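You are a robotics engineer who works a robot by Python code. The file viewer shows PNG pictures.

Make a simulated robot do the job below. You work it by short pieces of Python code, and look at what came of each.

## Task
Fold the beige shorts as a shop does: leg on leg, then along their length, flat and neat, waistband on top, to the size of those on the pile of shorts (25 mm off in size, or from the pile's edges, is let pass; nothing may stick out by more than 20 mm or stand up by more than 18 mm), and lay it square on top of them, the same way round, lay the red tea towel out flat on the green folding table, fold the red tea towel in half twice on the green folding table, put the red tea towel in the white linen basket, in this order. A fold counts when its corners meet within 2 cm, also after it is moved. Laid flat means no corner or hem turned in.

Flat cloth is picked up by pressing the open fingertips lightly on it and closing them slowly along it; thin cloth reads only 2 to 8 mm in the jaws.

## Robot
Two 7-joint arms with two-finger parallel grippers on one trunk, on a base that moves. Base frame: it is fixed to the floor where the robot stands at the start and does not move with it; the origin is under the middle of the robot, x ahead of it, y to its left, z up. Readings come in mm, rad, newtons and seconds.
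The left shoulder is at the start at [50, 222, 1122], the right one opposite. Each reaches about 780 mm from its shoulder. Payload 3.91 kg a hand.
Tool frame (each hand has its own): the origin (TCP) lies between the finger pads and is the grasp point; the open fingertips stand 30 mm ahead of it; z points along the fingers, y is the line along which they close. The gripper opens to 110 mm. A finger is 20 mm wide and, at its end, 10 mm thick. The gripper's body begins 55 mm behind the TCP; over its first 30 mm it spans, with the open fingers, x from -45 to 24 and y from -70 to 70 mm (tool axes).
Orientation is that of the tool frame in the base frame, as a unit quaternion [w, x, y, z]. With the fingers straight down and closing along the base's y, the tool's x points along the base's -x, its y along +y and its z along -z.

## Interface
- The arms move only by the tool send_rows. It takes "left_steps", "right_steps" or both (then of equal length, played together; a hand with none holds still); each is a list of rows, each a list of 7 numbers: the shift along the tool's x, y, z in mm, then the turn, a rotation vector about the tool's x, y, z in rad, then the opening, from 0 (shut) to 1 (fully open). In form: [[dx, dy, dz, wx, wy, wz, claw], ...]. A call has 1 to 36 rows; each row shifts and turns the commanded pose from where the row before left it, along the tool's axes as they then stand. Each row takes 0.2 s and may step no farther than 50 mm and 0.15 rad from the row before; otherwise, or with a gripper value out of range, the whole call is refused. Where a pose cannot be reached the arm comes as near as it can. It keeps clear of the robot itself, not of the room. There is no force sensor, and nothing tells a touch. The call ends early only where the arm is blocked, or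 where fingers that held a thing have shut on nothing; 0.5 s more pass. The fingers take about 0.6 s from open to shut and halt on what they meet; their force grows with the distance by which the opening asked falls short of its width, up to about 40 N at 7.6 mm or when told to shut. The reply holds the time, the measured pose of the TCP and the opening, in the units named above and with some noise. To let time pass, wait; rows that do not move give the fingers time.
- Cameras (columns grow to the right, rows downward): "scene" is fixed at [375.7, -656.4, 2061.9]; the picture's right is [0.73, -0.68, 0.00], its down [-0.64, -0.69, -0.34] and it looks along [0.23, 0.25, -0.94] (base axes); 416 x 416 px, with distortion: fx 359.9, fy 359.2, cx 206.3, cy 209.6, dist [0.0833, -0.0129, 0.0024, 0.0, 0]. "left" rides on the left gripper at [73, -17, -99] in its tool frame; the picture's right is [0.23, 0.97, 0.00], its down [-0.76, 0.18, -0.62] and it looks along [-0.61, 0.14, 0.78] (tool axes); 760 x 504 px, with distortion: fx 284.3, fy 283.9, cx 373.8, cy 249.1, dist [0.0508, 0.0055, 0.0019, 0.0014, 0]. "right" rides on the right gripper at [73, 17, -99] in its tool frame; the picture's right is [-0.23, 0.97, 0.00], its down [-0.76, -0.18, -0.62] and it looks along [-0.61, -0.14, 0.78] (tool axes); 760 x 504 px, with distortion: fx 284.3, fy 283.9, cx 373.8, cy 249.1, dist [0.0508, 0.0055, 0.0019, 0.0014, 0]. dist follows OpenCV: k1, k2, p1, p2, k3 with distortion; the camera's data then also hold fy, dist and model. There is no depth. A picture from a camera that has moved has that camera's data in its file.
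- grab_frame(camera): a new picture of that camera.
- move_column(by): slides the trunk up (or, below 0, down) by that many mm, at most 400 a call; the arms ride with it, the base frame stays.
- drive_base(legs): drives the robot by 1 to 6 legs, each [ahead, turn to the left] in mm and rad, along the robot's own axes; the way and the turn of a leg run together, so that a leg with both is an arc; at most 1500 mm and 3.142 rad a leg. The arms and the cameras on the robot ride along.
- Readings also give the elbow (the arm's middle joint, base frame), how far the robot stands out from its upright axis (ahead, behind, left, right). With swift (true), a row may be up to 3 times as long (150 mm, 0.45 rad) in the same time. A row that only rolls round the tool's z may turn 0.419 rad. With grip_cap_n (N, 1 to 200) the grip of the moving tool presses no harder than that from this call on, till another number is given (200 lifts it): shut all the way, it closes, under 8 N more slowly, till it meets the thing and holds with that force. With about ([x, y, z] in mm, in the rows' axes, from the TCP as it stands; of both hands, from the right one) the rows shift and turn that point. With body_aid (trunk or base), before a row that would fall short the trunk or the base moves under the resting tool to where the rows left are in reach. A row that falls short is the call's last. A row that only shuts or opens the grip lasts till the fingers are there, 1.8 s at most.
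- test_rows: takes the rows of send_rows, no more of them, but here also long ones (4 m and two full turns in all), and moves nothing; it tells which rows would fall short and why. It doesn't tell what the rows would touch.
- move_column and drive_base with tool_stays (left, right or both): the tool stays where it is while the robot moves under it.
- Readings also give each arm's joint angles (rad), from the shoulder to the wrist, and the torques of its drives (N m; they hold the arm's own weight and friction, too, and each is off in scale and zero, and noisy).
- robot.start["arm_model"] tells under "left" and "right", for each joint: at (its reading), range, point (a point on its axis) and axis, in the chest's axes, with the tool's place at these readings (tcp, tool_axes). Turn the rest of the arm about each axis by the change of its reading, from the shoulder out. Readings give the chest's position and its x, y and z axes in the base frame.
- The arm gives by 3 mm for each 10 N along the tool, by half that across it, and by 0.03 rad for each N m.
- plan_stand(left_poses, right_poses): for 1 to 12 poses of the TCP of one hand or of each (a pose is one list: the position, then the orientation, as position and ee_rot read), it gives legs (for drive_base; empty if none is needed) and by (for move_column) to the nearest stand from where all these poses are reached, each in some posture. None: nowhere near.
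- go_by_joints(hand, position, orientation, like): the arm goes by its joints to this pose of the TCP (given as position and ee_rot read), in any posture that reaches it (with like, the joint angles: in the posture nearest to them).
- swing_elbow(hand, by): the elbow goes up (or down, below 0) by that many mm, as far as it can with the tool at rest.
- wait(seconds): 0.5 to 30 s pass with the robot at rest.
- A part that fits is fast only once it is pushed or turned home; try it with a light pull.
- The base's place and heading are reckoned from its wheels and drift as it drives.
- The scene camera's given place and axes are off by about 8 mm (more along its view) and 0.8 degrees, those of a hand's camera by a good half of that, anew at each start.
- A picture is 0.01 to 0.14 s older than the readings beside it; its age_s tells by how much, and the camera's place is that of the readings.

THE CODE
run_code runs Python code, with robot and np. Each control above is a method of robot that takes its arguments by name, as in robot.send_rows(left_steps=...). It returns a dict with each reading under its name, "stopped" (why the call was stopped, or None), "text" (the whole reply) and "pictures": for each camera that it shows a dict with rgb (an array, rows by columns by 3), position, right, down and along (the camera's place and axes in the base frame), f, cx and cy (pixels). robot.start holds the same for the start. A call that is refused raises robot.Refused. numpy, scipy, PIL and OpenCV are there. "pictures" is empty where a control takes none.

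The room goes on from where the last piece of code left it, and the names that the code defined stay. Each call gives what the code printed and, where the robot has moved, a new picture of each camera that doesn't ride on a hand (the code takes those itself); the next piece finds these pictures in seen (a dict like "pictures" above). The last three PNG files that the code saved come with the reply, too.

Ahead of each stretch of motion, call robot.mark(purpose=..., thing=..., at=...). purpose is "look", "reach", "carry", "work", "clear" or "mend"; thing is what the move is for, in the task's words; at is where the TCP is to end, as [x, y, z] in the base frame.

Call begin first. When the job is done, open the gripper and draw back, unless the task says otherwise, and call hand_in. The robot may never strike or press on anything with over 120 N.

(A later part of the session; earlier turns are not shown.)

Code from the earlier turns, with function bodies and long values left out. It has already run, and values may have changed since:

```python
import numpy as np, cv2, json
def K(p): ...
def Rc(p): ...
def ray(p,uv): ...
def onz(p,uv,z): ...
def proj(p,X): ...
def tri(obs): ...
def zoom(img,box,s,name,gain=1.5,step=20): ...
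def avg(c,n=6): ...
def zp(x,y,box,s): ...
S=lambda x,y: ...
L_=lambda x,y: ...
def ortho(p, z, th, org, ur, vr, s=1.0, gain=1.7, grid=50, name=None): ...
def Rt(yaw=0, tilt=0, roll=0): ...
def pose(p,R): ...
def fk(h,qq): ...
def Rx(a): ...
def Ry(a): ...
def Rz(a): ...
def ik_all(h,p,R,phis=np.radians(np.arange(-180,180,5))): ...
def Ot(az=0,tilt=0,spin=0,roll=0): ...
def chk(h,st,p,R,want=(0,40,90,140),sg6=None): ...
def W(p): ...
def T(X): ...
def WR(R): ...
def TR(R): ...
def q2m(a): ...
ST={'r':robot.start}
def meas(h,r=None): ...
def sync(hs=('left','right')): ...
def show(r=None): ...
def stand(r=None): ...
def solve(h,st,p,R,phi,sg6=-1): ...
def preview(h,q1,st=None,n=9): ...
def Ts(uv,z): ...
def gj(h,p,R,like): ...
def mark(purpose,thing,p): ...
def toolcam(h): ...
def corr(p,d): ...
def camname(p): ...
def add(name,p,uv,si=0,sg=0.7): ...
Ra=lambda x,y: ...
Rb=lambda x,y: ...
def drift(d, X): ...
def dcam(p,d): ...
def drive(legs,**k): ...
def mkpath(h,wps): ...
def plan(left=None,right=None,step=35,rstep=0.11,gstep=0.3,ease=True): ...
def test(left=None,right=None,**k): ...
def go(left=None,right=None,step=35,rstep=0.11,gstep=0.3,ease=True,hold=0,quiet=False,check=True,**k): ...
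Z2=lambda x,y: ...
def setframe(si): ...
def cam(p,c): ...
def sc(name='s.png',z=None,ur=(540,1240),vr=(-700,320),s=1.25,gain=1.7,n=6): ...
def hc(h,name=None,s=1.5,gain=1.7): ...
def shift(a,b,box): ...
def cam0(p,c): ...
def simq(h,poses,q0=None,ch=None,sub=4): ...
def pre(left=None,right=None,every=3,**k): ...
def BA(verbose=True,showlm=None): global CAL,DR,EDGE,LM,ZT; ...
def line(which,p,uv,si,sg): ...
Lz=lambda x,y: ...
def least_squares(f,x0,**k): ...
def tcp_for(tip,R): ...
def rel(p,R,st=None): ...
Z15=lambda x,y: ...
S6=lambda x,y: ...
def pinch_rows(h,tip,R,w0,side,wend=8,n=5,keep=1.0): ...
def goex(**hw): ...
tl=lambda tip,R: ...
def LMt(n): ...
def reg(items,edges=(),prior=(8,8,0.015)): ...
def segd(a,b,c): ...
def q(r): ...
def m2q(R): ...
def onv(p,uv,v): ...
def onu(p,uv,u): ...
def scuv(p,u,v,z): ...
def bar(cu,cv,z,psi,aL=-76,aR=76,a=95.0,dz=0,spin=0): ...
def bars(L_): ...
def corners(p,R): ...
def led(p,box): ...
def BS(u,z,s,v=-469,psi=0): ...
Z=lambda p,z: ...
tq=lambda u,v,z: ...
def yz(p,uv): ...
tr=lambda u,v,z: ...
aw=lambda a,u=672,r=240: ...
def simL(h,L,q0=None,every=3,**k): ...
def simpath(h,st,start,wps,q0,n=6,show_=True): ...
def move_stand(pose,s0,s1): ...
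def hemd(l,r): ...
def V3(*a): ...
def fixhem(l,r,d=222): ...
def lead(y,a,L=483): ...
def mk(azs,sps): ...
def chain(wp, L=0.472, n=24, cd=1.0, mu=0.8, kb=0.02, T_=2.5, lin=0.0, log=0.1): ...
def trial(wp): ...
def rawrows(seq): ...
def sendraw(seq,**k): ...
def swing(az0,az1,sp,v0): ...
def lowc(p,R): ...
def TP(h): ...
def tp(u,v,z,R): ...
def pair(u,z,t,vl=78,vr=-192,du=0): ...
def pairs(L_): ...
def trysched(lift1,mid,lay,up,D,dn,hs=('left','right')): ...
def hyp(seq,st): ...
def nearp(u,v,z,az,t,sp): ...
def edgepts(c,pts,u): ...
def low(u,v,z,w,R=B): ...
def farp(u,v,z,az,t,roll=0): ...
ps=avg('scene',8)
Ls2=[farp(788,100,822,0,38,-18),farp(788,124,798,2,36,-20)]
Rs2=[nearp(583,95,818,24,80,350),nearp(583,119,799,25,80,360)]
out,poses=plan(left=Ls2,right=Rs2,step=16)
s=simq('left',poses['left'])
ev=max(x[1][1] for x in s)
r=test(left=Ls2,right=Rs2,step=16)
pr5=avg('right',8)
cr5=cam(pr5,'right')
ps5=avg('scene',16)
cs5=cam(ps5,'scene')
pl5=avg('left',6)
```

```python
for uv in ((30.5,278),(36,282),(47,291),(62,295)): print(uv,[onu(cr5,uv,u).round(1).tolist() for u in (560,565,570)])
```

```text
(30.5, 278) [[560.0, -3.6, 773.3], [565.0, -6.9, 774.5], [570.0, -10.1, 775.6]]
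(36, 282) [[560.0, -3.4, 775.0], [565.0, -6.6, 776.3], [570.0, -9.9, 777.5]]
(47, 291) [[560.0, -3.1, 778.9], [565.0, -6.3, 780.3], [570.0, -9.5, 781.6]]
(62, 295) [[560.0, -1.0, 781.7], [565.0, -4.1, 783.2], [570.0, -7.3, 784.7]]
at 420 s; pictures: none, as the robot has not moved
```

```python
pR,RR=TP('right'); pL,RL=TP('left')
mark('clear','red tea towel',pR-RR[:,2]*45)
go(right=[(pR+[0,-1,-2],RR,11/110)],hold=1,quiet=True)
go(right=[(pR+[0,-1,-2]-RR[:,2]*45,RR,11/110)],step=16,quiet=True)
yl=RL[:,1]*np.sign(RL[1,1]); print('left closing axis',yl.round(2))
go(left=[(pL+[0,0,2],RL,14/110)],hold=1,quiet=True)
Lw=[(pL+[0,8,34],Ot(0,37,0,-12),20/110),(V3(735,118,885),Ot(-4,42,10,-4),0.25)]
Rw=[(V3(490,50,812),Ot(24,78,355),0.1),(V3(478,-10,835),Ot(20,74,345),0.1)]
out,poses=plan(left=Lw,right=Rw); ev=max(x[1][1] for x in simq('left',poses['left'])); print('elbow v',ev)
if ev<272: go(left=Lw,right=Rw,step=25)
p=sc('s.png',ur=(500,900),vr=(-250,260),s=2.2)
pl=hc('left','l.png'); pr=hc('right','r.png')
```

```text
left closing axis [-0.03  0.94 -0.34]
elbow v 262.5283583217956
6 rows
t 425.4 base [109.  14.] -2.1 chest z 1029.9
left [733.4 117.9 884.2] err [-1.6 -0.1 -0.8] 0.4 w 27.9 elb [408. 258. 854.] q [ 0.87  0.14 -0.42  1.53  0.25 -1.57  0.62]
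right [476.7  -9.6 835.7] err [-1.3  0.4  0.7] 0.2 w 10.8 elb [ 274. -344.  795.] q [ 0.48  0.51 -1.28  2.4  -0.48 -1.31  1.33]
at 425 s; pictures: scene, s.png, l.png, r.png
```

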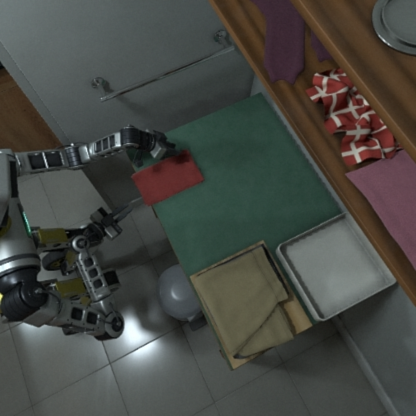

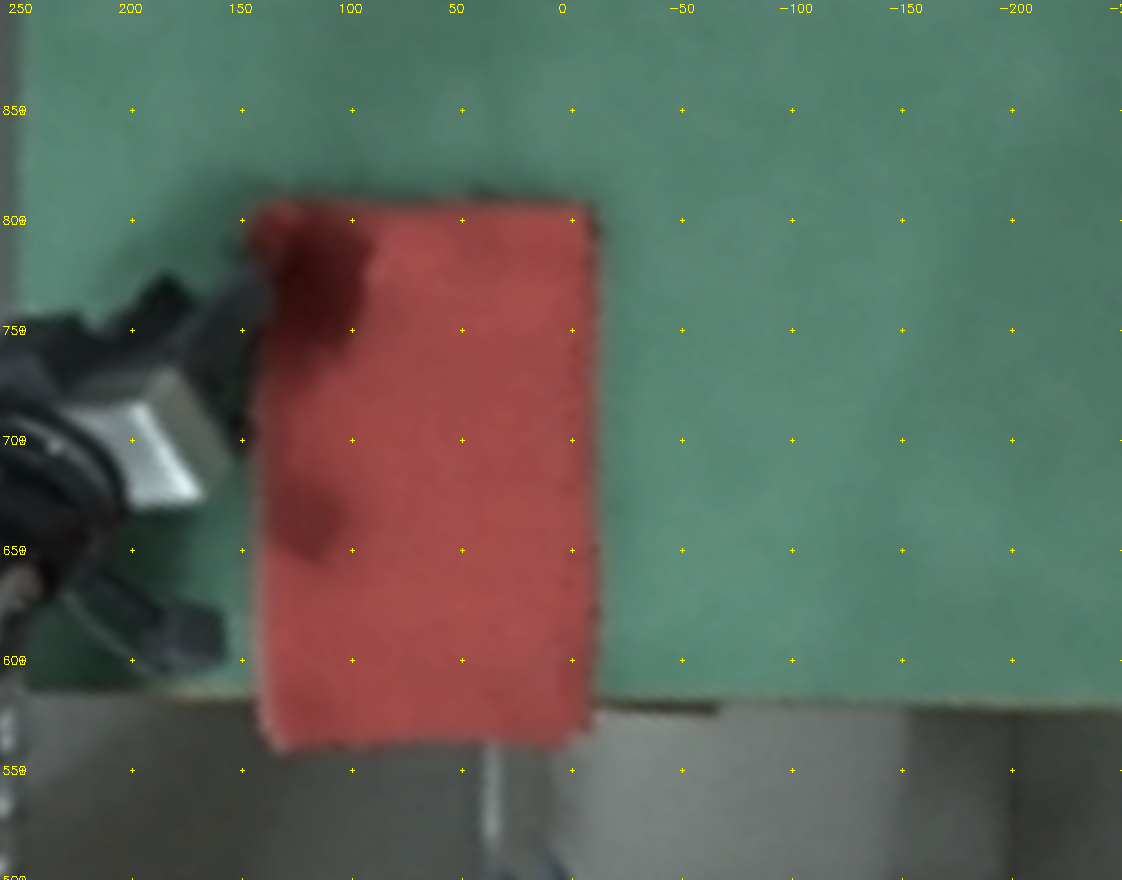

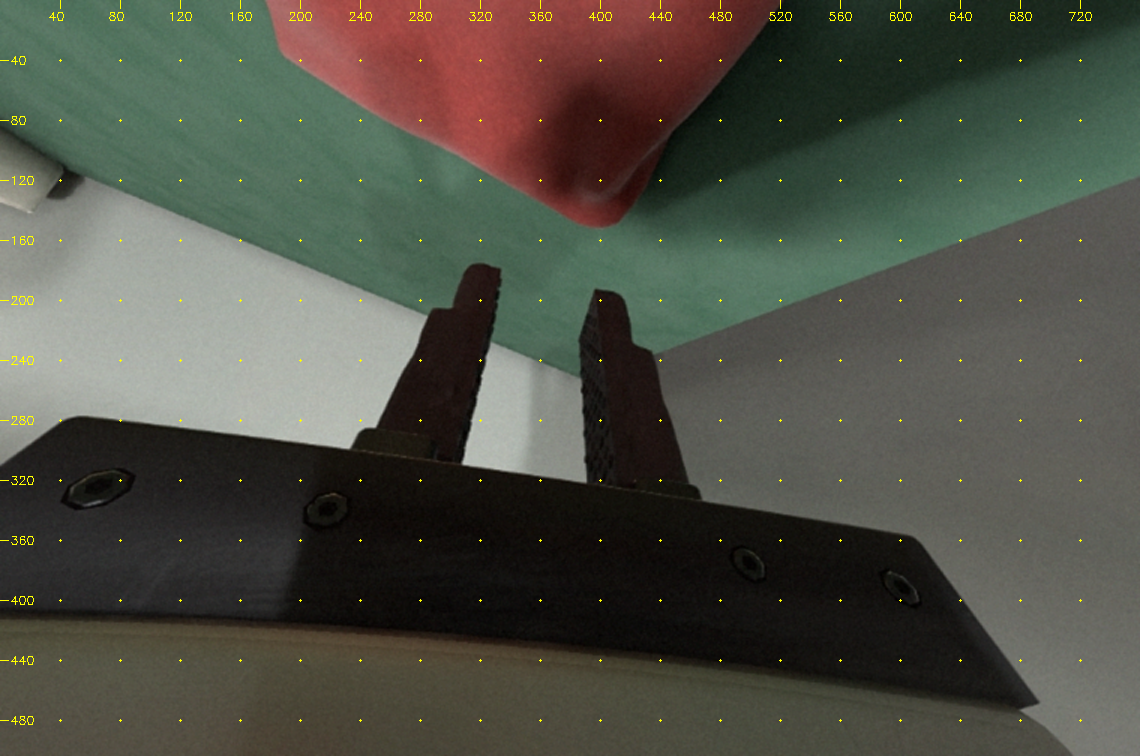

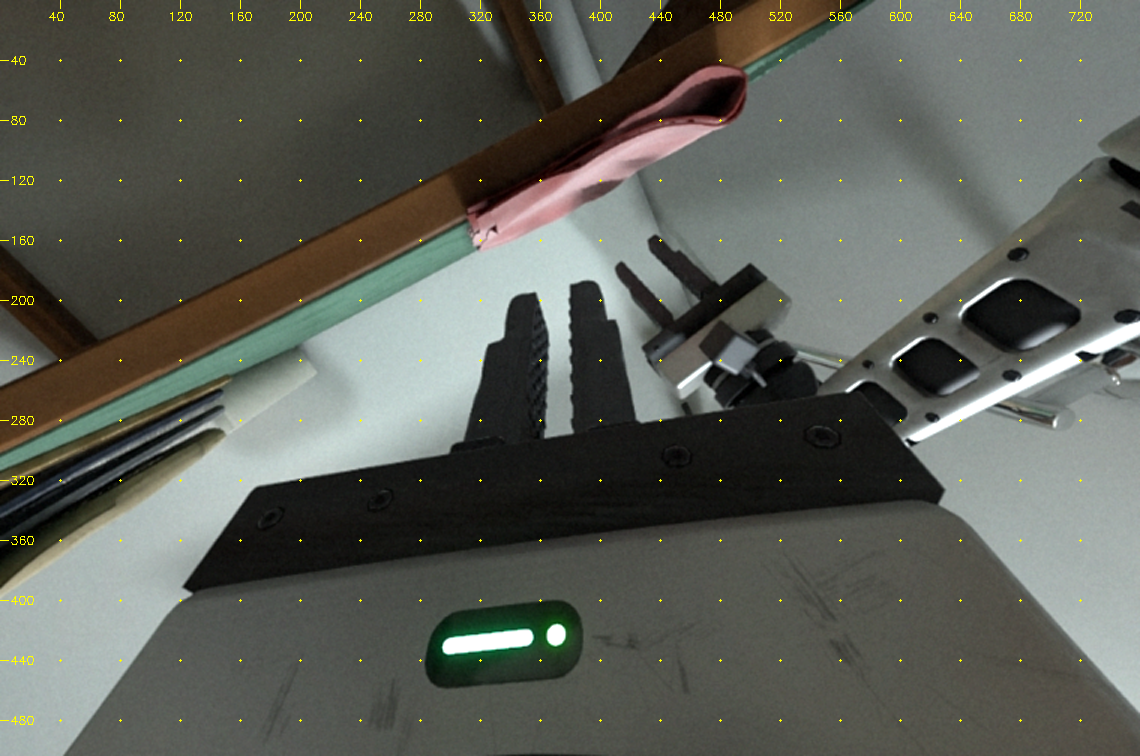

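```python
pr6=avg('right',8); cr6=cam(pr6,'right'); zoom(pr6,(295,30,515,185),5.5,'r.png',2.0,10); zoom(pr6,(300,125,360,175),18,'r2.png',2.0,5)
ps6=avg('scene',24); cs6=cam(ps6,'scene'); zoom(ps6,(175,145,215,195),20,'s.png',2.0,5)
print(cr6['position'].round())
```

```text
[349. -16. 798.]
at 425 s; pictures: r.png, r2.png, s.png
```

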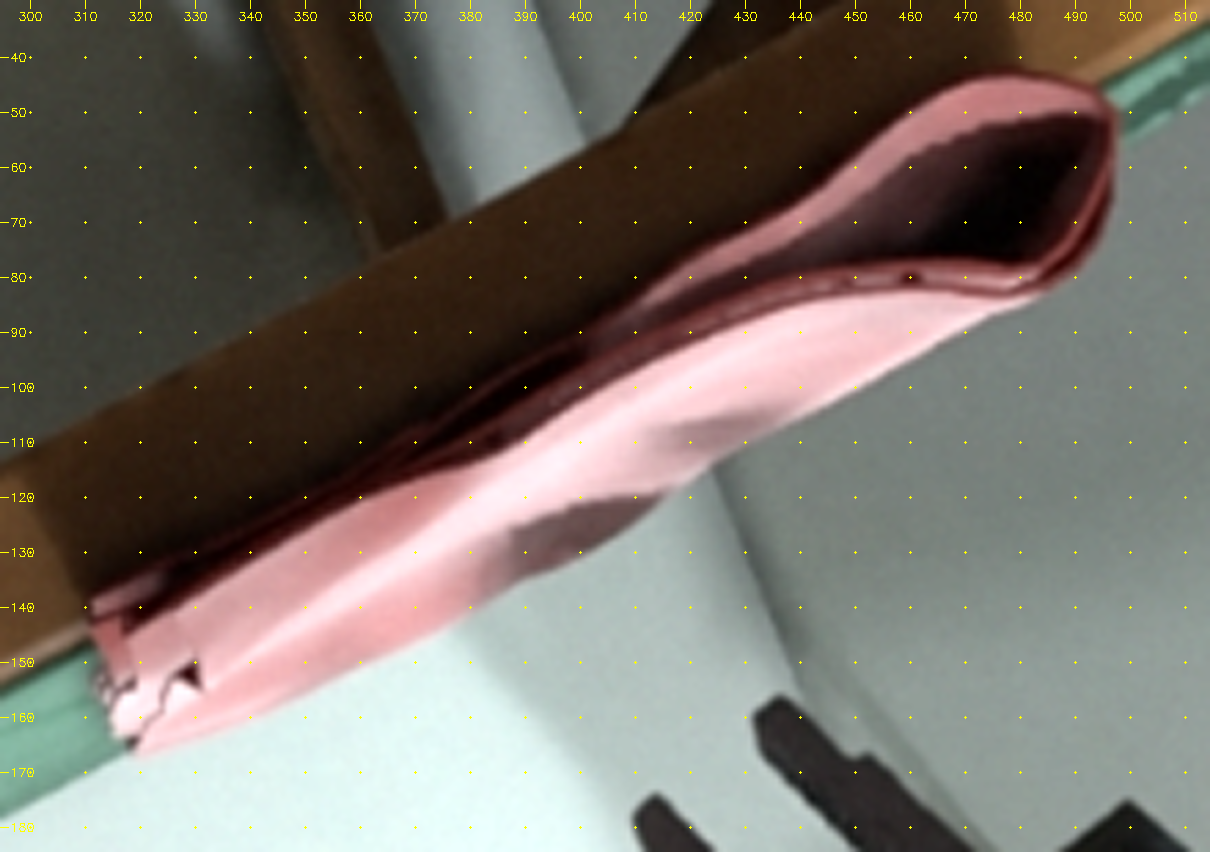

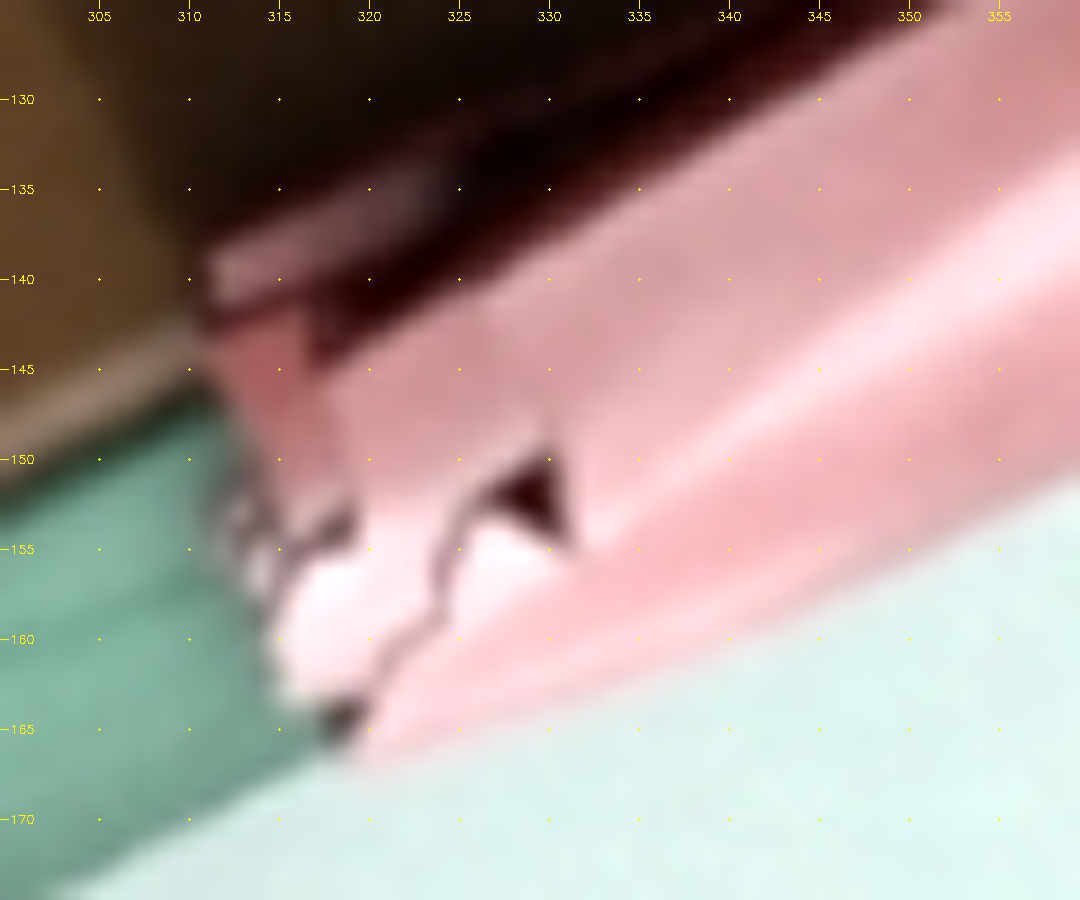

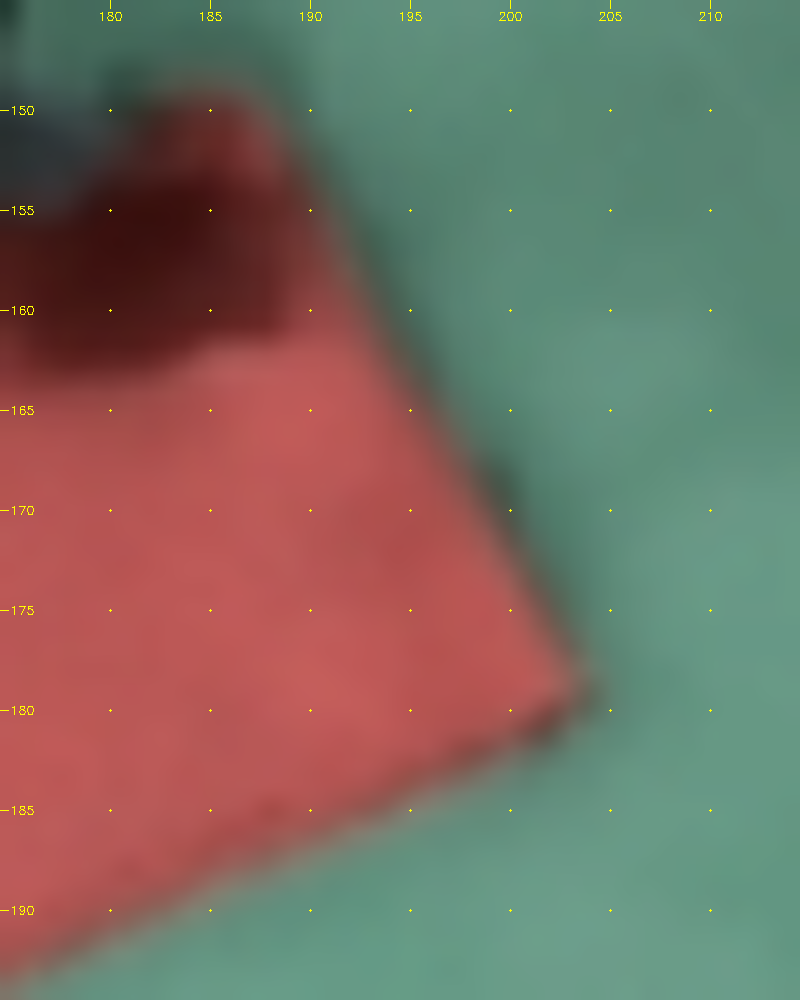

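```python
for uv in ((385,97),(385,113),(410,84),(410,98)): print(uv,onu(cr6,uv,563).round())
A=Ot(-13,88,-90)
Lw=[(V3(650,100,885),Ot(-10,55,-15),0.3),(V3(560,82,860),Ot(-14,72,-50),0.36),(V3(508,72,805),Ot(-14,85,-82),0.4),low(548,62,760,46,A)]
Rw=[(V3(478,-70,850),Ot(15,70,335),0.1),(V3(485,-150,875),Ot(8,65,320),0.1),(V3(492,-205,895),Ot(2,62,305),0.1),(V3(495,-225,900),Ot(0,60,300),0.1)]
print([lowc(*x[:2]) for x in Lw])
r=pre(left=Lw+[low(578,55,762,46,A),low(584,54,792,22,A)],right=Rw+[Rw[-1]]*2,every=2,rstep=0.13)
```

```text
(385, 97) [563.  49. 775.]
(385, 113) [563.  44. 784.]
(410, 84) [563.  68. 776.]
(410, 98) [563.  65. 783.]
[array([664.,  85., 857.]), array([582.,  75., 834.]), None, None]
l 0 tcp [725. 116. 885.] wr [ 594.  134. 1022.] elb [403. 264. 849.] [ 0.85  0.16 -0.45  1.59  0.24 -1.57  0.59] 0
l 2 tcp [688. 108. 885.] wr [ 546.  128. 1009.] elb [384. 288. 831.] [ 0.76  0.25 -0.54  1.81  0.22 -1.56  0.48] 0
l 4 tcp [654. 101. 885.] wr [501. 127. 995.] elb [367. 315. 822.] [ 0.7   0.34 -0.62  1.99  0.2  -1.52  0.37] 0
l 6 tcp [619.  94. 882.] wr [456. 123. 975.] elb [349. 339. 817.] [ 0.64  0.43 -0.73  2.15  0.09 -1.47  0.29] 0
l 8 tcp [586.  87. 872.] wr [415. 122. 947.] elb [329. 364. 814.] [ 0.58  0.52 -0.86  2.27 -0.06 -1.4   0.22] 0
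l 10 tcp [558.  82. 859.] wr [382. 125. 916.] elb [310. 386. 816.] [ 0.52  0.61 -0.99  2.34 -0.25 -1.3   0.14] 0
l 12 tcp [529.  76. 840.] wr [348. 118. 880.] elb [294. 393. 810.] [ 0.46  0.64 -1.15  2.35 -0.53 -1.28  0.06] 0
l 14 tcp [509.  72. 814.] wr [326. 117. 836.] elb [279. 400. 808.] [ 0.41  0.67 -1.28  2.3  -0.8  -1.23  0.  ] 0
l 16 tcp [525.  67. 784.] wr [340. 110. 791.] elb [283. 393. 805.] [ 0.43  0.64 -1.35  2.13 -0.97 -1.18 -0.03] 0
l 18 tcp [555.  61. 804.] wr [370. 103. 811.] elb [303. 384. 810.] [ 0.51  0.61 -1.3   2.1  -0.86 -1.16 -0.08] 0
r 0 tcp [478. -17. 836.] wr [306. -77. 890.] elb [ 272. -348.  796.] [ 0.48  0.53 -1.26  2.41 -0.47 -1.31  1.35] 0
r 2 tcp [477. -41. 842.] wr [309. -89. 895.] elb [ 289. -367.  819.] [ 0.59  0.6  -1.33  2.43 -0.42 -1.39  1.52] 8
r 4 tcp [478. -67. 849.] wr [ 317. -100.  897.] elb [ 379. -378.  943.] [ 1.24  0.63 -1.91  2.43 -0.26 -1.57  2.12] 21
r 6 tcp [480. -95. 857.] wr [ 329. -113.  901.] elb [ 425. -297. 1101.] [ 1.87  0.3  -2.48  2.43  0.03 -1.62  2.89] 34
r 8 tcp [ 482. -125.  867.] wr [ 345. -131.  913.] elb [ 408. -334. 1108.] [ 1.92  0.44 -2.48  2.43  0.05 -1.52  2.92] 47
r 10 tcp [ 485. -152.  876.] wr [ 365. -156.  937.] elb [ 378. -376. 1123.] [ 2.01  0.6  -2.48  2.43  0.13 -1.33  2.91] 56
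r 12 tcp [ 488. -174.  884.] wr [ 378. -176.  961.] elb [ 349. -404. 1135.] [ 2.11  0.72 -2.48  2.43  0.25 -1.2   2.92] 58
r 14 tcp [ 491. -197.  892.] wr [ 385. -194.  982.] elb [ 321. -427. 1140.] [ 2.19  0.83 -2.48  2.43  0.37 -1.12  2.92] 56
r 16 tcp [ 495. -225.  900.] wr [ 388. -235. 1009.] elb [ 262. -471. 1119.] [ 2.3   1.08 -2.48  2.43  0.56 -0.98  2.72] 46
r 18 tcp [ 495. -225.  900.] wr [ 388. -236. 1009.] elb [ 261. -471. 1119.] [ 2.3   1.08 -2.48  2.43  0.56 -0.98  2.72] 46
19 rows: right hand would fall short: row 5, 6, 7, 8, 9, 10, 11, 12, 13, 14, 15, 16 (row 5: joint 4 at its end (1 is at the shoulder); short by 7.0 mm and 0.017 rad; the last pose is in reach with the trunk moved by 100.0 mm; with body_aid the robot looks for a place from which the rows are in reach)
at 425 s; pictures: scene
```

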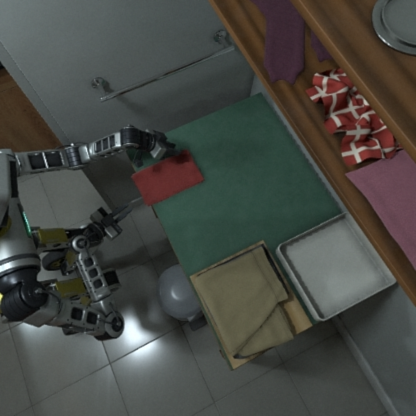

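```python
st0=stand()
def trial2(dx,dz,A,sp):
    st=(st0[0]+dx,st0[1],st0[2],st0[3]+dz); s0=TP('left'); s0=(s0[0]+[dx,0,0],s0[1])
    qq,e=simpath('left',st,s0,[s0],ST['r']['left_joint angles'],n=12,show_=False)
    Lw=[(V3(620+dx/2,96,880),Ot(-10,58,sp[0]),0.3),(V3(550,80,850),Ot(-14,74,sp[1]),0.36),(V3(510,72,800),Ot(-14,86,sp[2]),0.4),low(548,62,760,46,A),low(584,54,792,22,A)]
    print(dx,dz,sp); simpath('left',st,e,[x[:2] for x in Lw],qq); print(hyp({'left':[e]+Lw},st))
for dx,dz in ((0,100),(-70,0),(-70,100)):
    trial2(dx,dz,Ot(-13,88,-90),(-15,-50,-82))
trial2(-70,0,Ot(-13,88,90),(35,62,85))
```

```text
0 100 (-15, -50, -82)
   l [620.  96. 880.] wr [461. 124. 981.] elb [292. 334. 878.] [ 0.4   0.4  -0.72  2.01 -0.06 -1.22  0.47] err 0 maxv 334
   l [550.  80. 850.] wr [373. 124. 902.] elb [244. 382. 882.] [ 0.24  0.58 -1.    2.1  -0.62 -0.98  0.33] err 0 maxv 382
   l [510.  72. 800.] wr [326. 118. 813.] elb [222. 380. 875.] [ 0.16  0.58 -1.2   1.9  -1.23 -0.97  0.27] err 0 maxv 382
   l [520.  69. 784.] wr [335. 111. 791.] elb [229. 368. 870.] [ 0.19  0.53 -1.22  1.79 -1.31 -0.98  0.23] err 0 maxv 378
   l [555.  61. 804.] wr [370. 103. 811.] elb [250. 359. 871.] [ 0.27  0.5  -1.18  1.78 -1.2  -0.94  0.16] err 0 maxv 366
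every row is in reach
-70 0 (-15, -50, -82)
   l [585.  96. 880.] wr [426. 124. 981.] elb [289. 318. 817.] [ 0.67  0.35 -0.65  2.    0.14 -1.44  0.38] err 0 maxv 318
   l [550.  80. 850.] wr [373. 124. 902.] elb [255. 374. 818.] [ 0.58  0.56 -0.94  2.11 -0.2  -1.11  0.14] err 0 maxv 374
   l [510.  72. 800.] wr [326. 118. 813.] elb [225. 388. 808.] [ 0.47  0.62 -1.18  2.06 -0.77 -1.02  0.01] err 0 maxv 388
   l [520.  69. 784.] wr [335. 111. 791.] elb [229. 380. 805.] [ 0.49  0.59 -1.22  1.96 -0.87 -1.01 -0.03] err 0 maxv 387
   l [555.  61. 804.] wr [370. 103. 811.] elb [253. 367. 813.] [ 0.58  0.54 -1.19  1.9  -0.76 -0.98 -0.08] err 0 maxv 378
every row is in reach
-70 100 (-15, -50, -82)
   l [585.  96. 880.] wr [426. 124. 981.] elb [242. 325. 885.] [ 0.47  0.37 -0.7   1.88 -0.01 -1.16  0.44] err 0 maxv 325
   l [550.  80. 850.] wr [373. 124. 902.] elb [212. 363. 886.] [ 0.38  0.51 -0.94  1.89 -0.48 -0.86  0.28] err 0 maxv 363
   l [510.  72. 800.] wr [326. 118. 813.] elb [184. 361. 874.] [ 0.28  0.51 -1.1   1.74 -1.14 -0.83  0.28] err 0 maxv 363
   l [520.  69. 784.] wr [335. 111. 791.] elb [191. 349. 871.] [ 0.3   0.46 -1.14  1.62 -1.24 -0.84  0.26] err 0 maxv 359
   l [555.  61. 804.] wr [370. 103. 811.] elb [213. 337. 875.] [ 0.38  0.42 -1.11  1.58 -1.15 -0.8   0.2 ] err 0 maxv 347
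every row is in reach
-70 0 (35, 62, 85)
   l [585.  96. 880.] wr [426. 124. 981.] elb [261. 253. 782.] [ 0.52  0.11 -0.43  2.   -0.   -1.46  0.96] err 0 maxv 259
   l [550.  80. 850.] wr [373. 124. 902.] elb [159. 227. 738.] [ 0.15  0.01 -0.38  2.11 -0.17 -0.97  1.28] err 0 maxv 250
   l [510.  72. 800.] wr [326. 118. 813.] elb [ 58. 192. 737.] [-0.19 -0.13 -0.31  2.06 -0.22 -0.4   1.52] err 0 maxv 223
   l [520.  69. 784.] wr [335. 111. 791.] elb [ 58. 178. 740.] [-0.19 -0.18 -0.27  1.96 -0.21 -0.28  1.56] err 0 maxv 190
   l [555.  61. 804.] wr [370. 103. 811.] elb [ 98. 169. 739.] [-0.05 -0.21 -0.26  1.9  -0.21 -0.35  1.55] err 0 maxv 177
every row is in reach
at 425 s; pictures: scene
```

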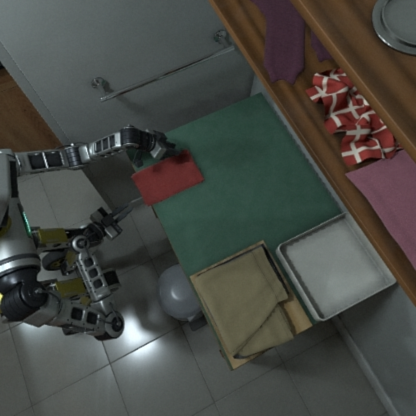

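```python
trial2(0,0,Ot(-15,88,90),(35,62,85))
trial2(0,0,Ot(-15,80,90),(25,55,82))
for Rw in ([(V3(500,-70,830),Ot(16,74,335),0.1),(V3(520,-150,822),Ot(10,72,320),0.1),(V3(522,-205,818),Ot(4,72,305),0.1)],):
    pre(right=Rw,every=3); print([lowc(*x[:2]) for x in Rw])
```

```text
0 0 (35, 62, 85)
   l [620.  96. 880.] wr [461. 124. 981.] elb [314. 257. 771.] [ 0.45  0.12 -0.46  2.13 -0.03 -1.53  0.99] err 0 maxv 261
   l [550.  80. 850.] wr [373. 124. 902.] elb [173. 244. 732.] [-0.04  0.06 -0.47  2.34 -0.29 -1.02  1.35] err 0 maxv 256
   l [510.  72. 800.] wr [326. 118. 813.] elb [ 58. 208. 753.] [-0.43 -0.08 -0.4   2.23 -0.42 -0.35  1.66] err 0 maxv 242
   l [520.  70. 784.] wr [336. 119. 791.] elb [ 64. 207. 751.] [-0.41 -0.08 -0.36  2.14 -0.37 -0.24  1.72] err 0 maxv 208
   l [555.  62. 804.] wr [372. 111. 811.] elb [107. 201. 740.] [-0.26 -0.1  -0.37  2.11 -0.35 -0.36  1.72] err 0 maxv 206
every row is in reach
0 0 (25, 55, 82)
   l [620.  96. 880.] wr [461. 124. 981.] elb [321. 273. 777.] [ 0.48  0.18 -0.5   2.13 -0.   -1.53  0.88] err 0 maxv 273
   l [550.  80. 850.] wr [373. 124. 902.] elb [179. 255. 733.] [-0.02  0.1  -0.5   2.34 -0.3  -1.03  1.28] err 0 maxv 271
   l [510.  72. 800.] wr [326. 118. 813.] elb [ 59. 210. 753.] [-0.43 -0.07 -0.4   2.23 -0.45 -0.36  1.64] err 0 maxv 252
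   l [523.  69. 788.] wr [343. 117. 821.] elb [ 79. 209. 746.] [-0.36 -0.07 -0.4   2.22 -0.33 -0.51  1.68] err 0 maxv 210
   l [557.  61. 808.] wr [377. 110. 841.] elb [122. 199. 737.] [-0.21 -0.1  -0.39  2.17 -0.3  -0.61  1.67] err 0 maxv 207
every row is in reach
r 0 tcp [485. -27. 834.] wr [312. -86. 886.] elb [ 267. -358.  800.] [ 0.47  0.57 -1.24  2.4  -0.46 -1.27  1.39] 0
r 3 tcp [ 512. -114.  826.] wr [ 335. -155.  881.] elb [ 227. -418.  832.] [ 0.36  0.82 -1.02  2.42 -0.37 -1.12  1.73] 0
r 6 tcp [ 523. -181.  820.] wr [ 344. -203.  878.] elb [ 194. -449.  859.] [ 0.24  0.97 -0.83  2.41 -0.33 -1.03  2.07] 0
r 8 tcp [ 522. -205.  818.] wr [ 342. -218.  877.] elb [ 181. -457.  867.] [ 0.16  1.02 -0.76  2.41 -0.33 -1.02  2.23] 0
9 rows: every row is in reach
[None, None, None]
at 425 s; pictures: scene
```

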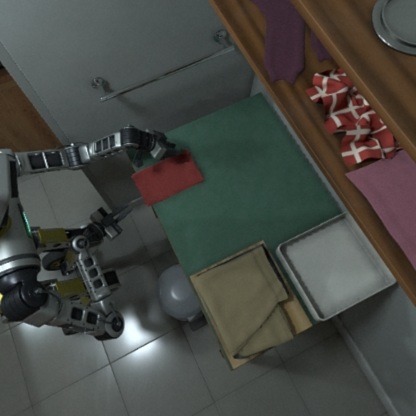

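```python
A=Ot(-14,88,90)
Lw=[(V3(620,96,880),Ot(-10,58,36),0.3),(V3(550,80,850),Ot(-14,74,63),0.36),(V3(515,72,802),Ot(-14,86,85),0.4),low(549,62,762,44,A)]
Rw=[(V3(505,-85,829),Ot(15,74,332),0.1),(V3(520,-160,822),Ot(9,72,318),0.1),(V3(522,-200,818),Ot(5,72,307),0.1),(V3(522,-208,818),Ot(4,72,305),0.1)]
out,poses=plan(left=Lw,right=Rw,rstep=0.13); ev=max(x[1][1] for x in simq('left',poses['left'])); print('elbow v',ev,[lowc(*x[:2]) for x in Lw])
r=test(left=Lw,right=Rw,rstep=0.13)
if 'every row' in r['text'] and ev<272:
    mark('reach','red tea towel',Lw[-1][0])
    go(left=Lw,right=Rw,rstep=0.13)
    p=sc('s.png',ur=(450,900),vr=(-250,260),s=2.2)
    pl=hc('left','l.png')
```

```text
elbow v 261.4268973997163 [array([637.,  99., 850.]), array([579.,  89., 833.]), None, None]
13 rows: every row is in reach
13 rows
t 429.5 base [109.  14.] -2.1 chest z 1029.5
left [520.1  68.1 784.1] err [-0.6 -1.  -0.9] 0.1 w 43.9 elb [115. 293. 742.] q [-0.25  0.23 -0.6   2.14 -1.   -0.52  2.56]
right [ 520.8 -207.7  819.5] err [-1.2  0.3  1.5] 0.2 w 10.8 elb [ 180. -460.  871.] q [ 0.16  1.03 -0.75  2.42 -0.33 -1.03  2.23]
at 430 s; pictures: scene, s.png, l.png
```

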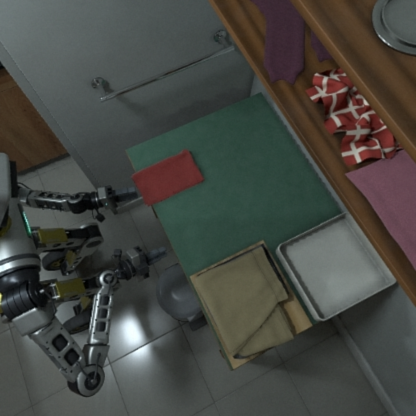

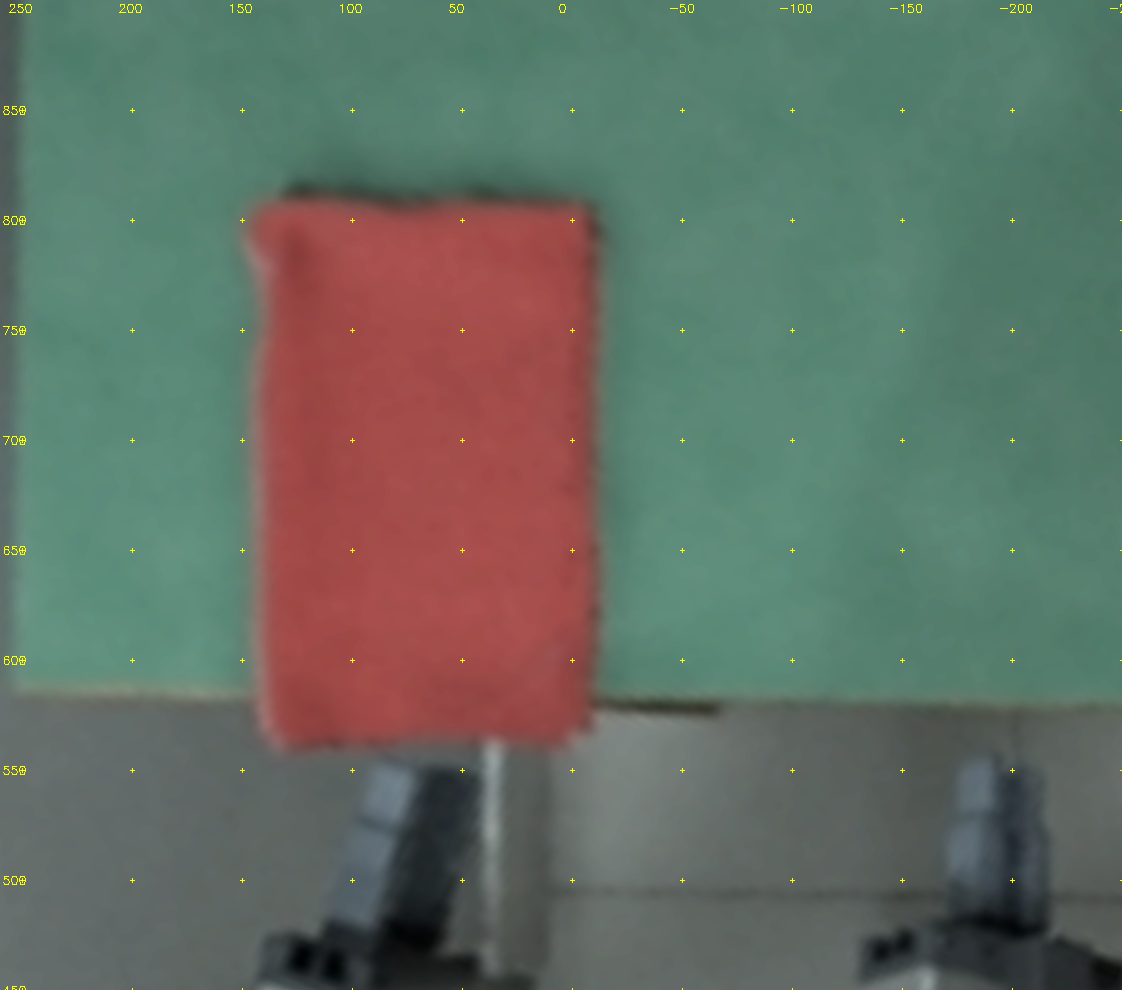

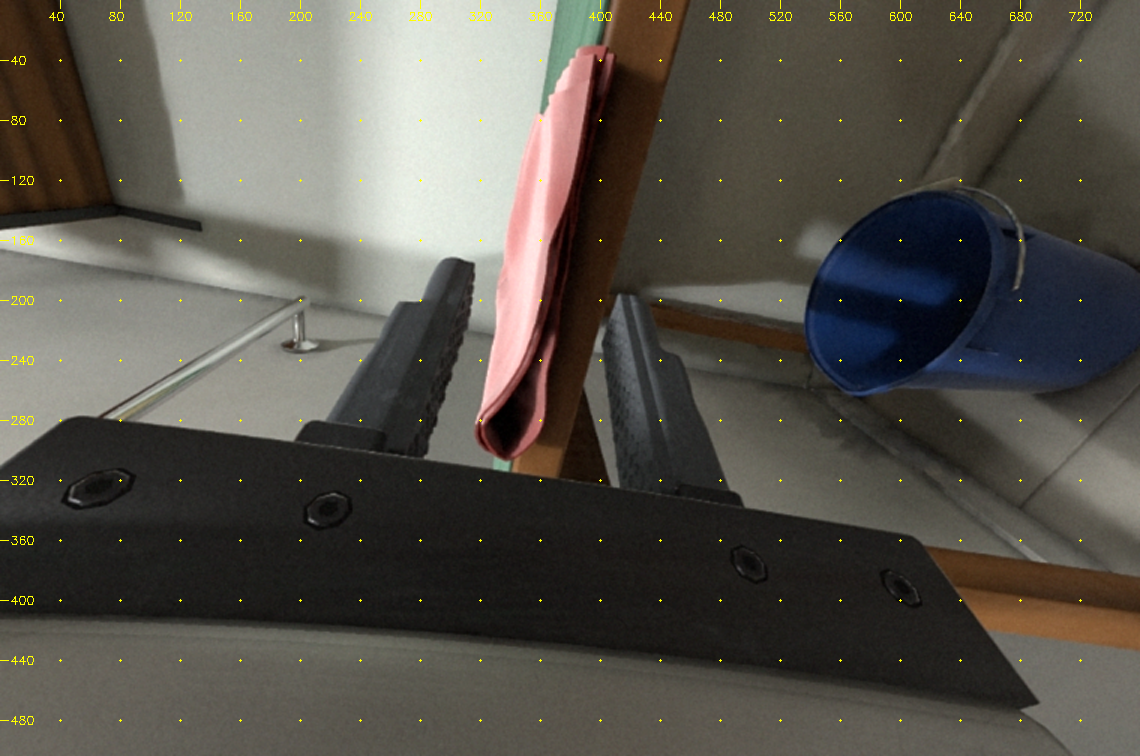

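```python
Lw=[low(577,56,763,44,A),low(577,56,777,34,A),low(577.5,56,792.5,24,A),low(586,54,792.5,20,A)]
r=test(left=Lw,step=10)
if 'every row' in r['text']:
    mark('reach','red tea towel',Lw[-1][0])
    go(left=Lw,step=10)
    pl=hc('left','l0.png')
    x=low(586,54,792.5,6,A); go(left=[(x[0],x[1],0.)],hold=2)
    pl=hc('left','l.png')
    p=sc('s.png',ur=(450,900),vr=(-250,260),s=2.2)
```

```text
7 rows: every row is in reach
7 rows
t 431.7 base [109.  14.] -2.1 chest z 1029.6
left [556.2  60.1 803.1] err [-1.  -1.1 -0.4] 0.1 w 18.8 elb [163. 291. 737.] q [-0.08  0.23 -0.62  2.1  -0.83 -0.6   2.48]
right [ 520.9 -207.6  819.6] err [-1.1  0.4  1.6] 0.3 w 10.8 elb [ 180. -460.  870.] q [ 0.17  1.03 -0.75  2.42 -0.33 -1.03  2.23]
3 rows
t 432.5 base [109.  14.] -2.1 chest z 1029.6
left [556.2  60.1 795.9] err [-0.8 -1.1 -0.6] 0.1 w 3.7 elb [158. 289. 736.] q [-0.1   0.22 -0.61  2.08 -0.86 -0.57  2.49]
right [ 520.9 -207.6  819.6] err [-1.1  0.4  1.6] 0.3 w 10.8 elb [ 180. -460.  870.] q [ 0.17  1.03 -0.75  2.42 -0.33 -1.03  2.23]
at 433 s; pictures: scene, l0.png, l.png, s.png
```

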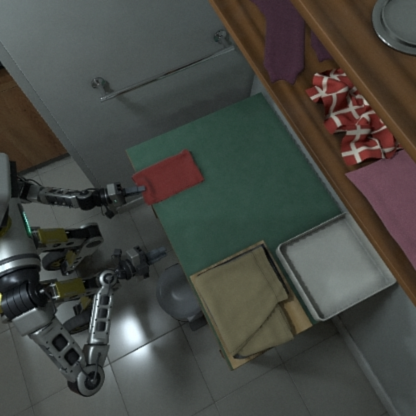

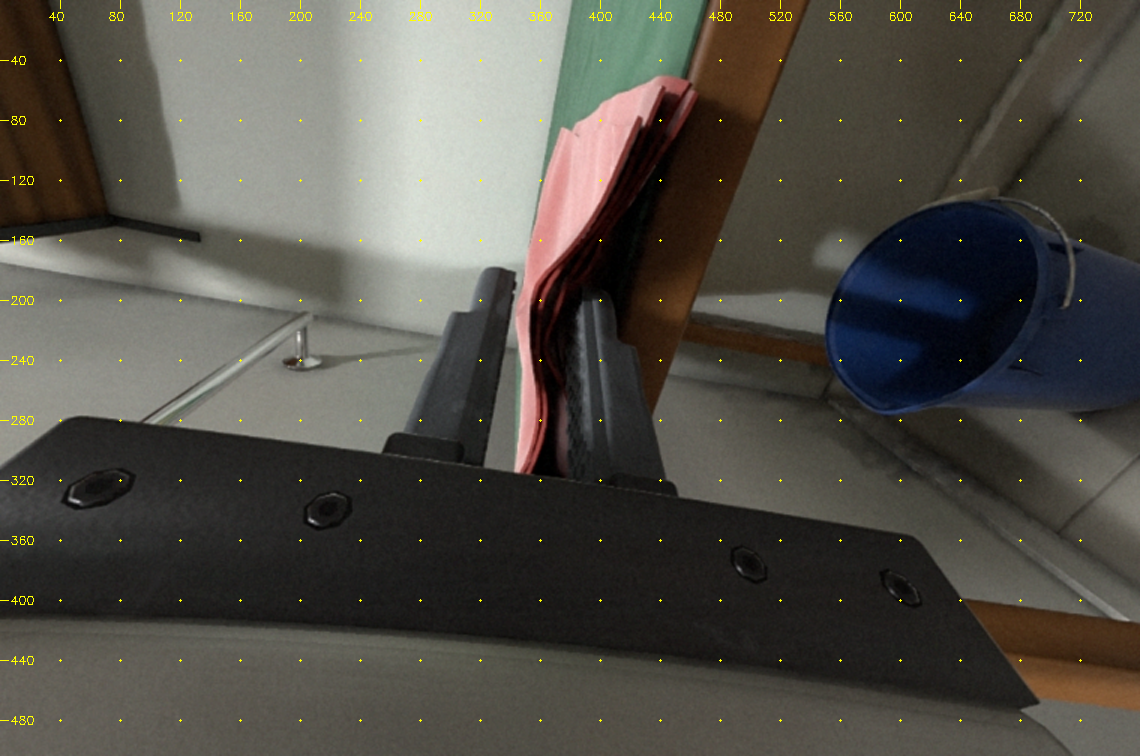

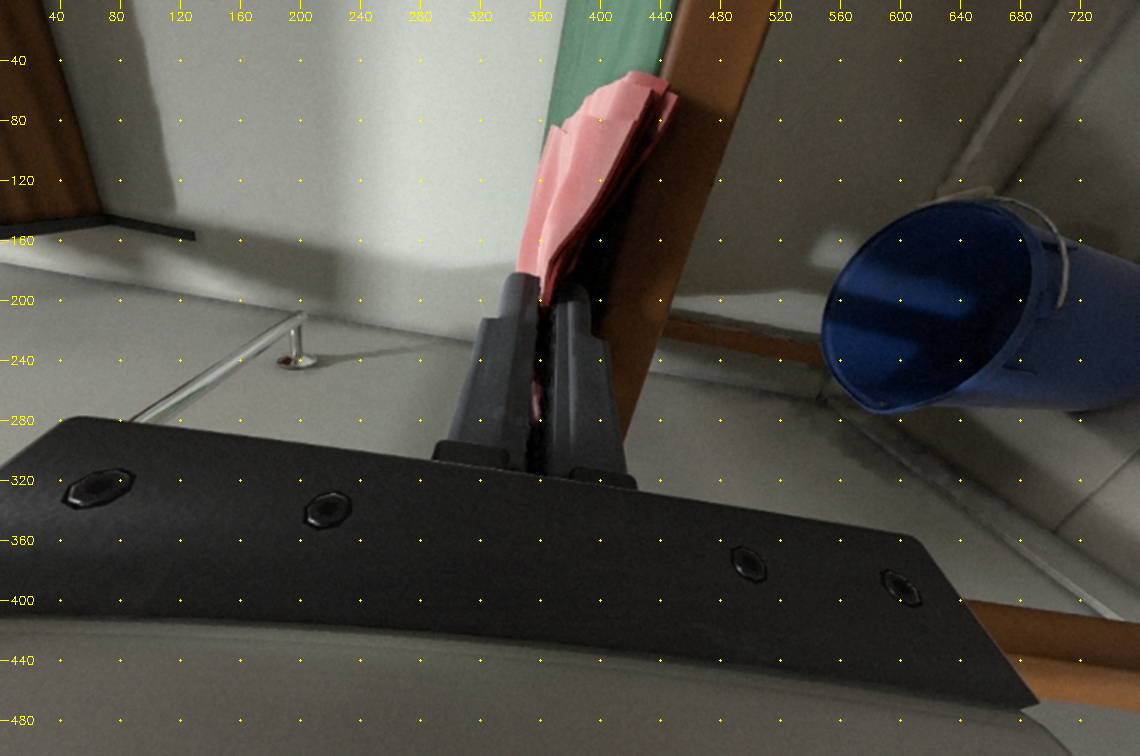

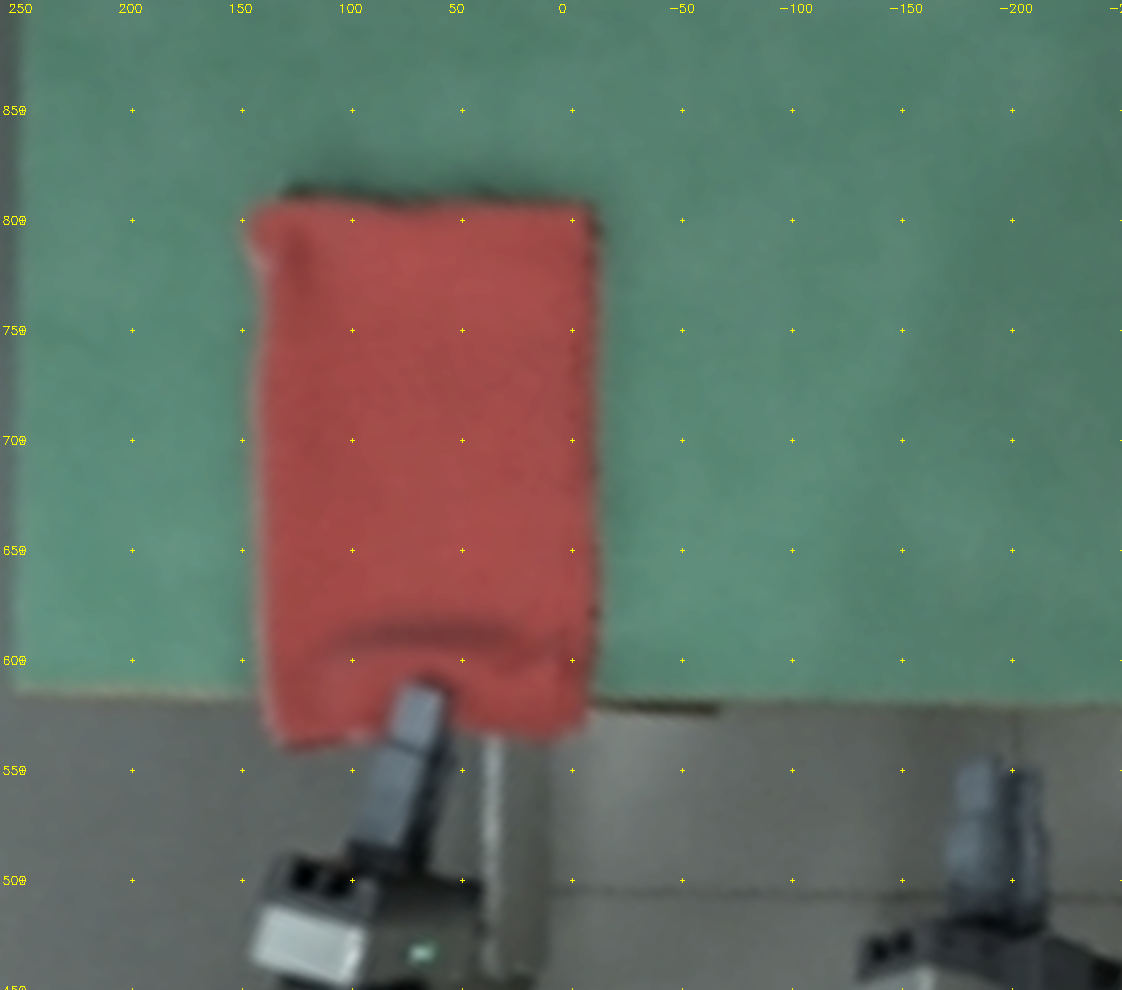

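```python
def hold(u,v,z,th,yaw=0):
    R=Rz(np.radians(yaw))@Ry(np.radians(th))@A; return (tp(u,v,z,R),R,0.)
print(hold(586,54,795,0)[0],TP('left')[0],hold(0,0,0,40)[1][:,2].round(2))
Lw=[hold(592,54,820,18),hold(615,54,850,42)]
out,poses=plan(left=Lw,step=20); s=simq('left',poses['left']); print([x[1].round() for x in s][::2],s[-1][0].round(2),[lowc(*x[:2]) for x in Lw])
r=test(left=Lw,step=20)
if 'every row' in r['text'] and all(np.hypot(max(389-x[1][0],0),350-x[1][1])>110 for x in s):
    mark('carry','red tea towel',Lw[-1][0]+[0,0,200])
    go(left=Lw,step=20)
    r=robot.move_column(by=200); ST['r']=r; sync(); show(r)
    p=avg('scene'); zoom(p,(80,110,220,250),7,'s.png',1.9,10)
    pl=hc('left','l.png'); pr=hc('right','r.png')
```

```text
[556.909  61.253 796.047] [557.01   61.228 796.545] [ 0.72 -0.24 -0.65]
[array([172., 296., 738.]), array([219., 297., 742.]), array([268., 275., 751.]), array([319., 246., 772.])] [ 0.51  0.07 -0.48  2.12  0.12 -1.72  2.09] [array([589.,  64., 805.]), array([606.,  64., 838.])]
8 rows: every row is in reach
8 rows
t 434.5 base [109.  14.] -2.1 chest z 1029.3
left [593.   60.3 869.7] err [-1.  -0.9 -0.5] 0.2 w 3.7 elb [328. 236. 777.] q [ 0.5   0.06 -0.47  2.12  0.11 -1.73  2.08]
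right [ 520.9 -207.6  819.6] err [-1.1  0.4  1.6] 0.3 w 10.8 elb [ 180. -460.  870.] q [ 0.17  1.03 -0.75  2.42 -0.33 -1.03  2.23]
t 437.7 base [109.  14.] -2.1 chest z 1230.1
left [ 593.7   60.3 1068.6] err [0. 0. 0.] 0.0 w 3.7 elb [328. 239. 978.] q [ 0.5   0.07 -0.48  2.12  0.11 -1.72  2.09]
right [ 520.7 -207.8 1018.7] err [0. 0. 0.] 0.0 w 10.8 elb [ 179. -459. 1070.] q [ 0.16  1.03 -0.75  2.42 -0.33 -1.02  2.23]
at 440 s; pictures: scene, s.png, l.png, r.png
```

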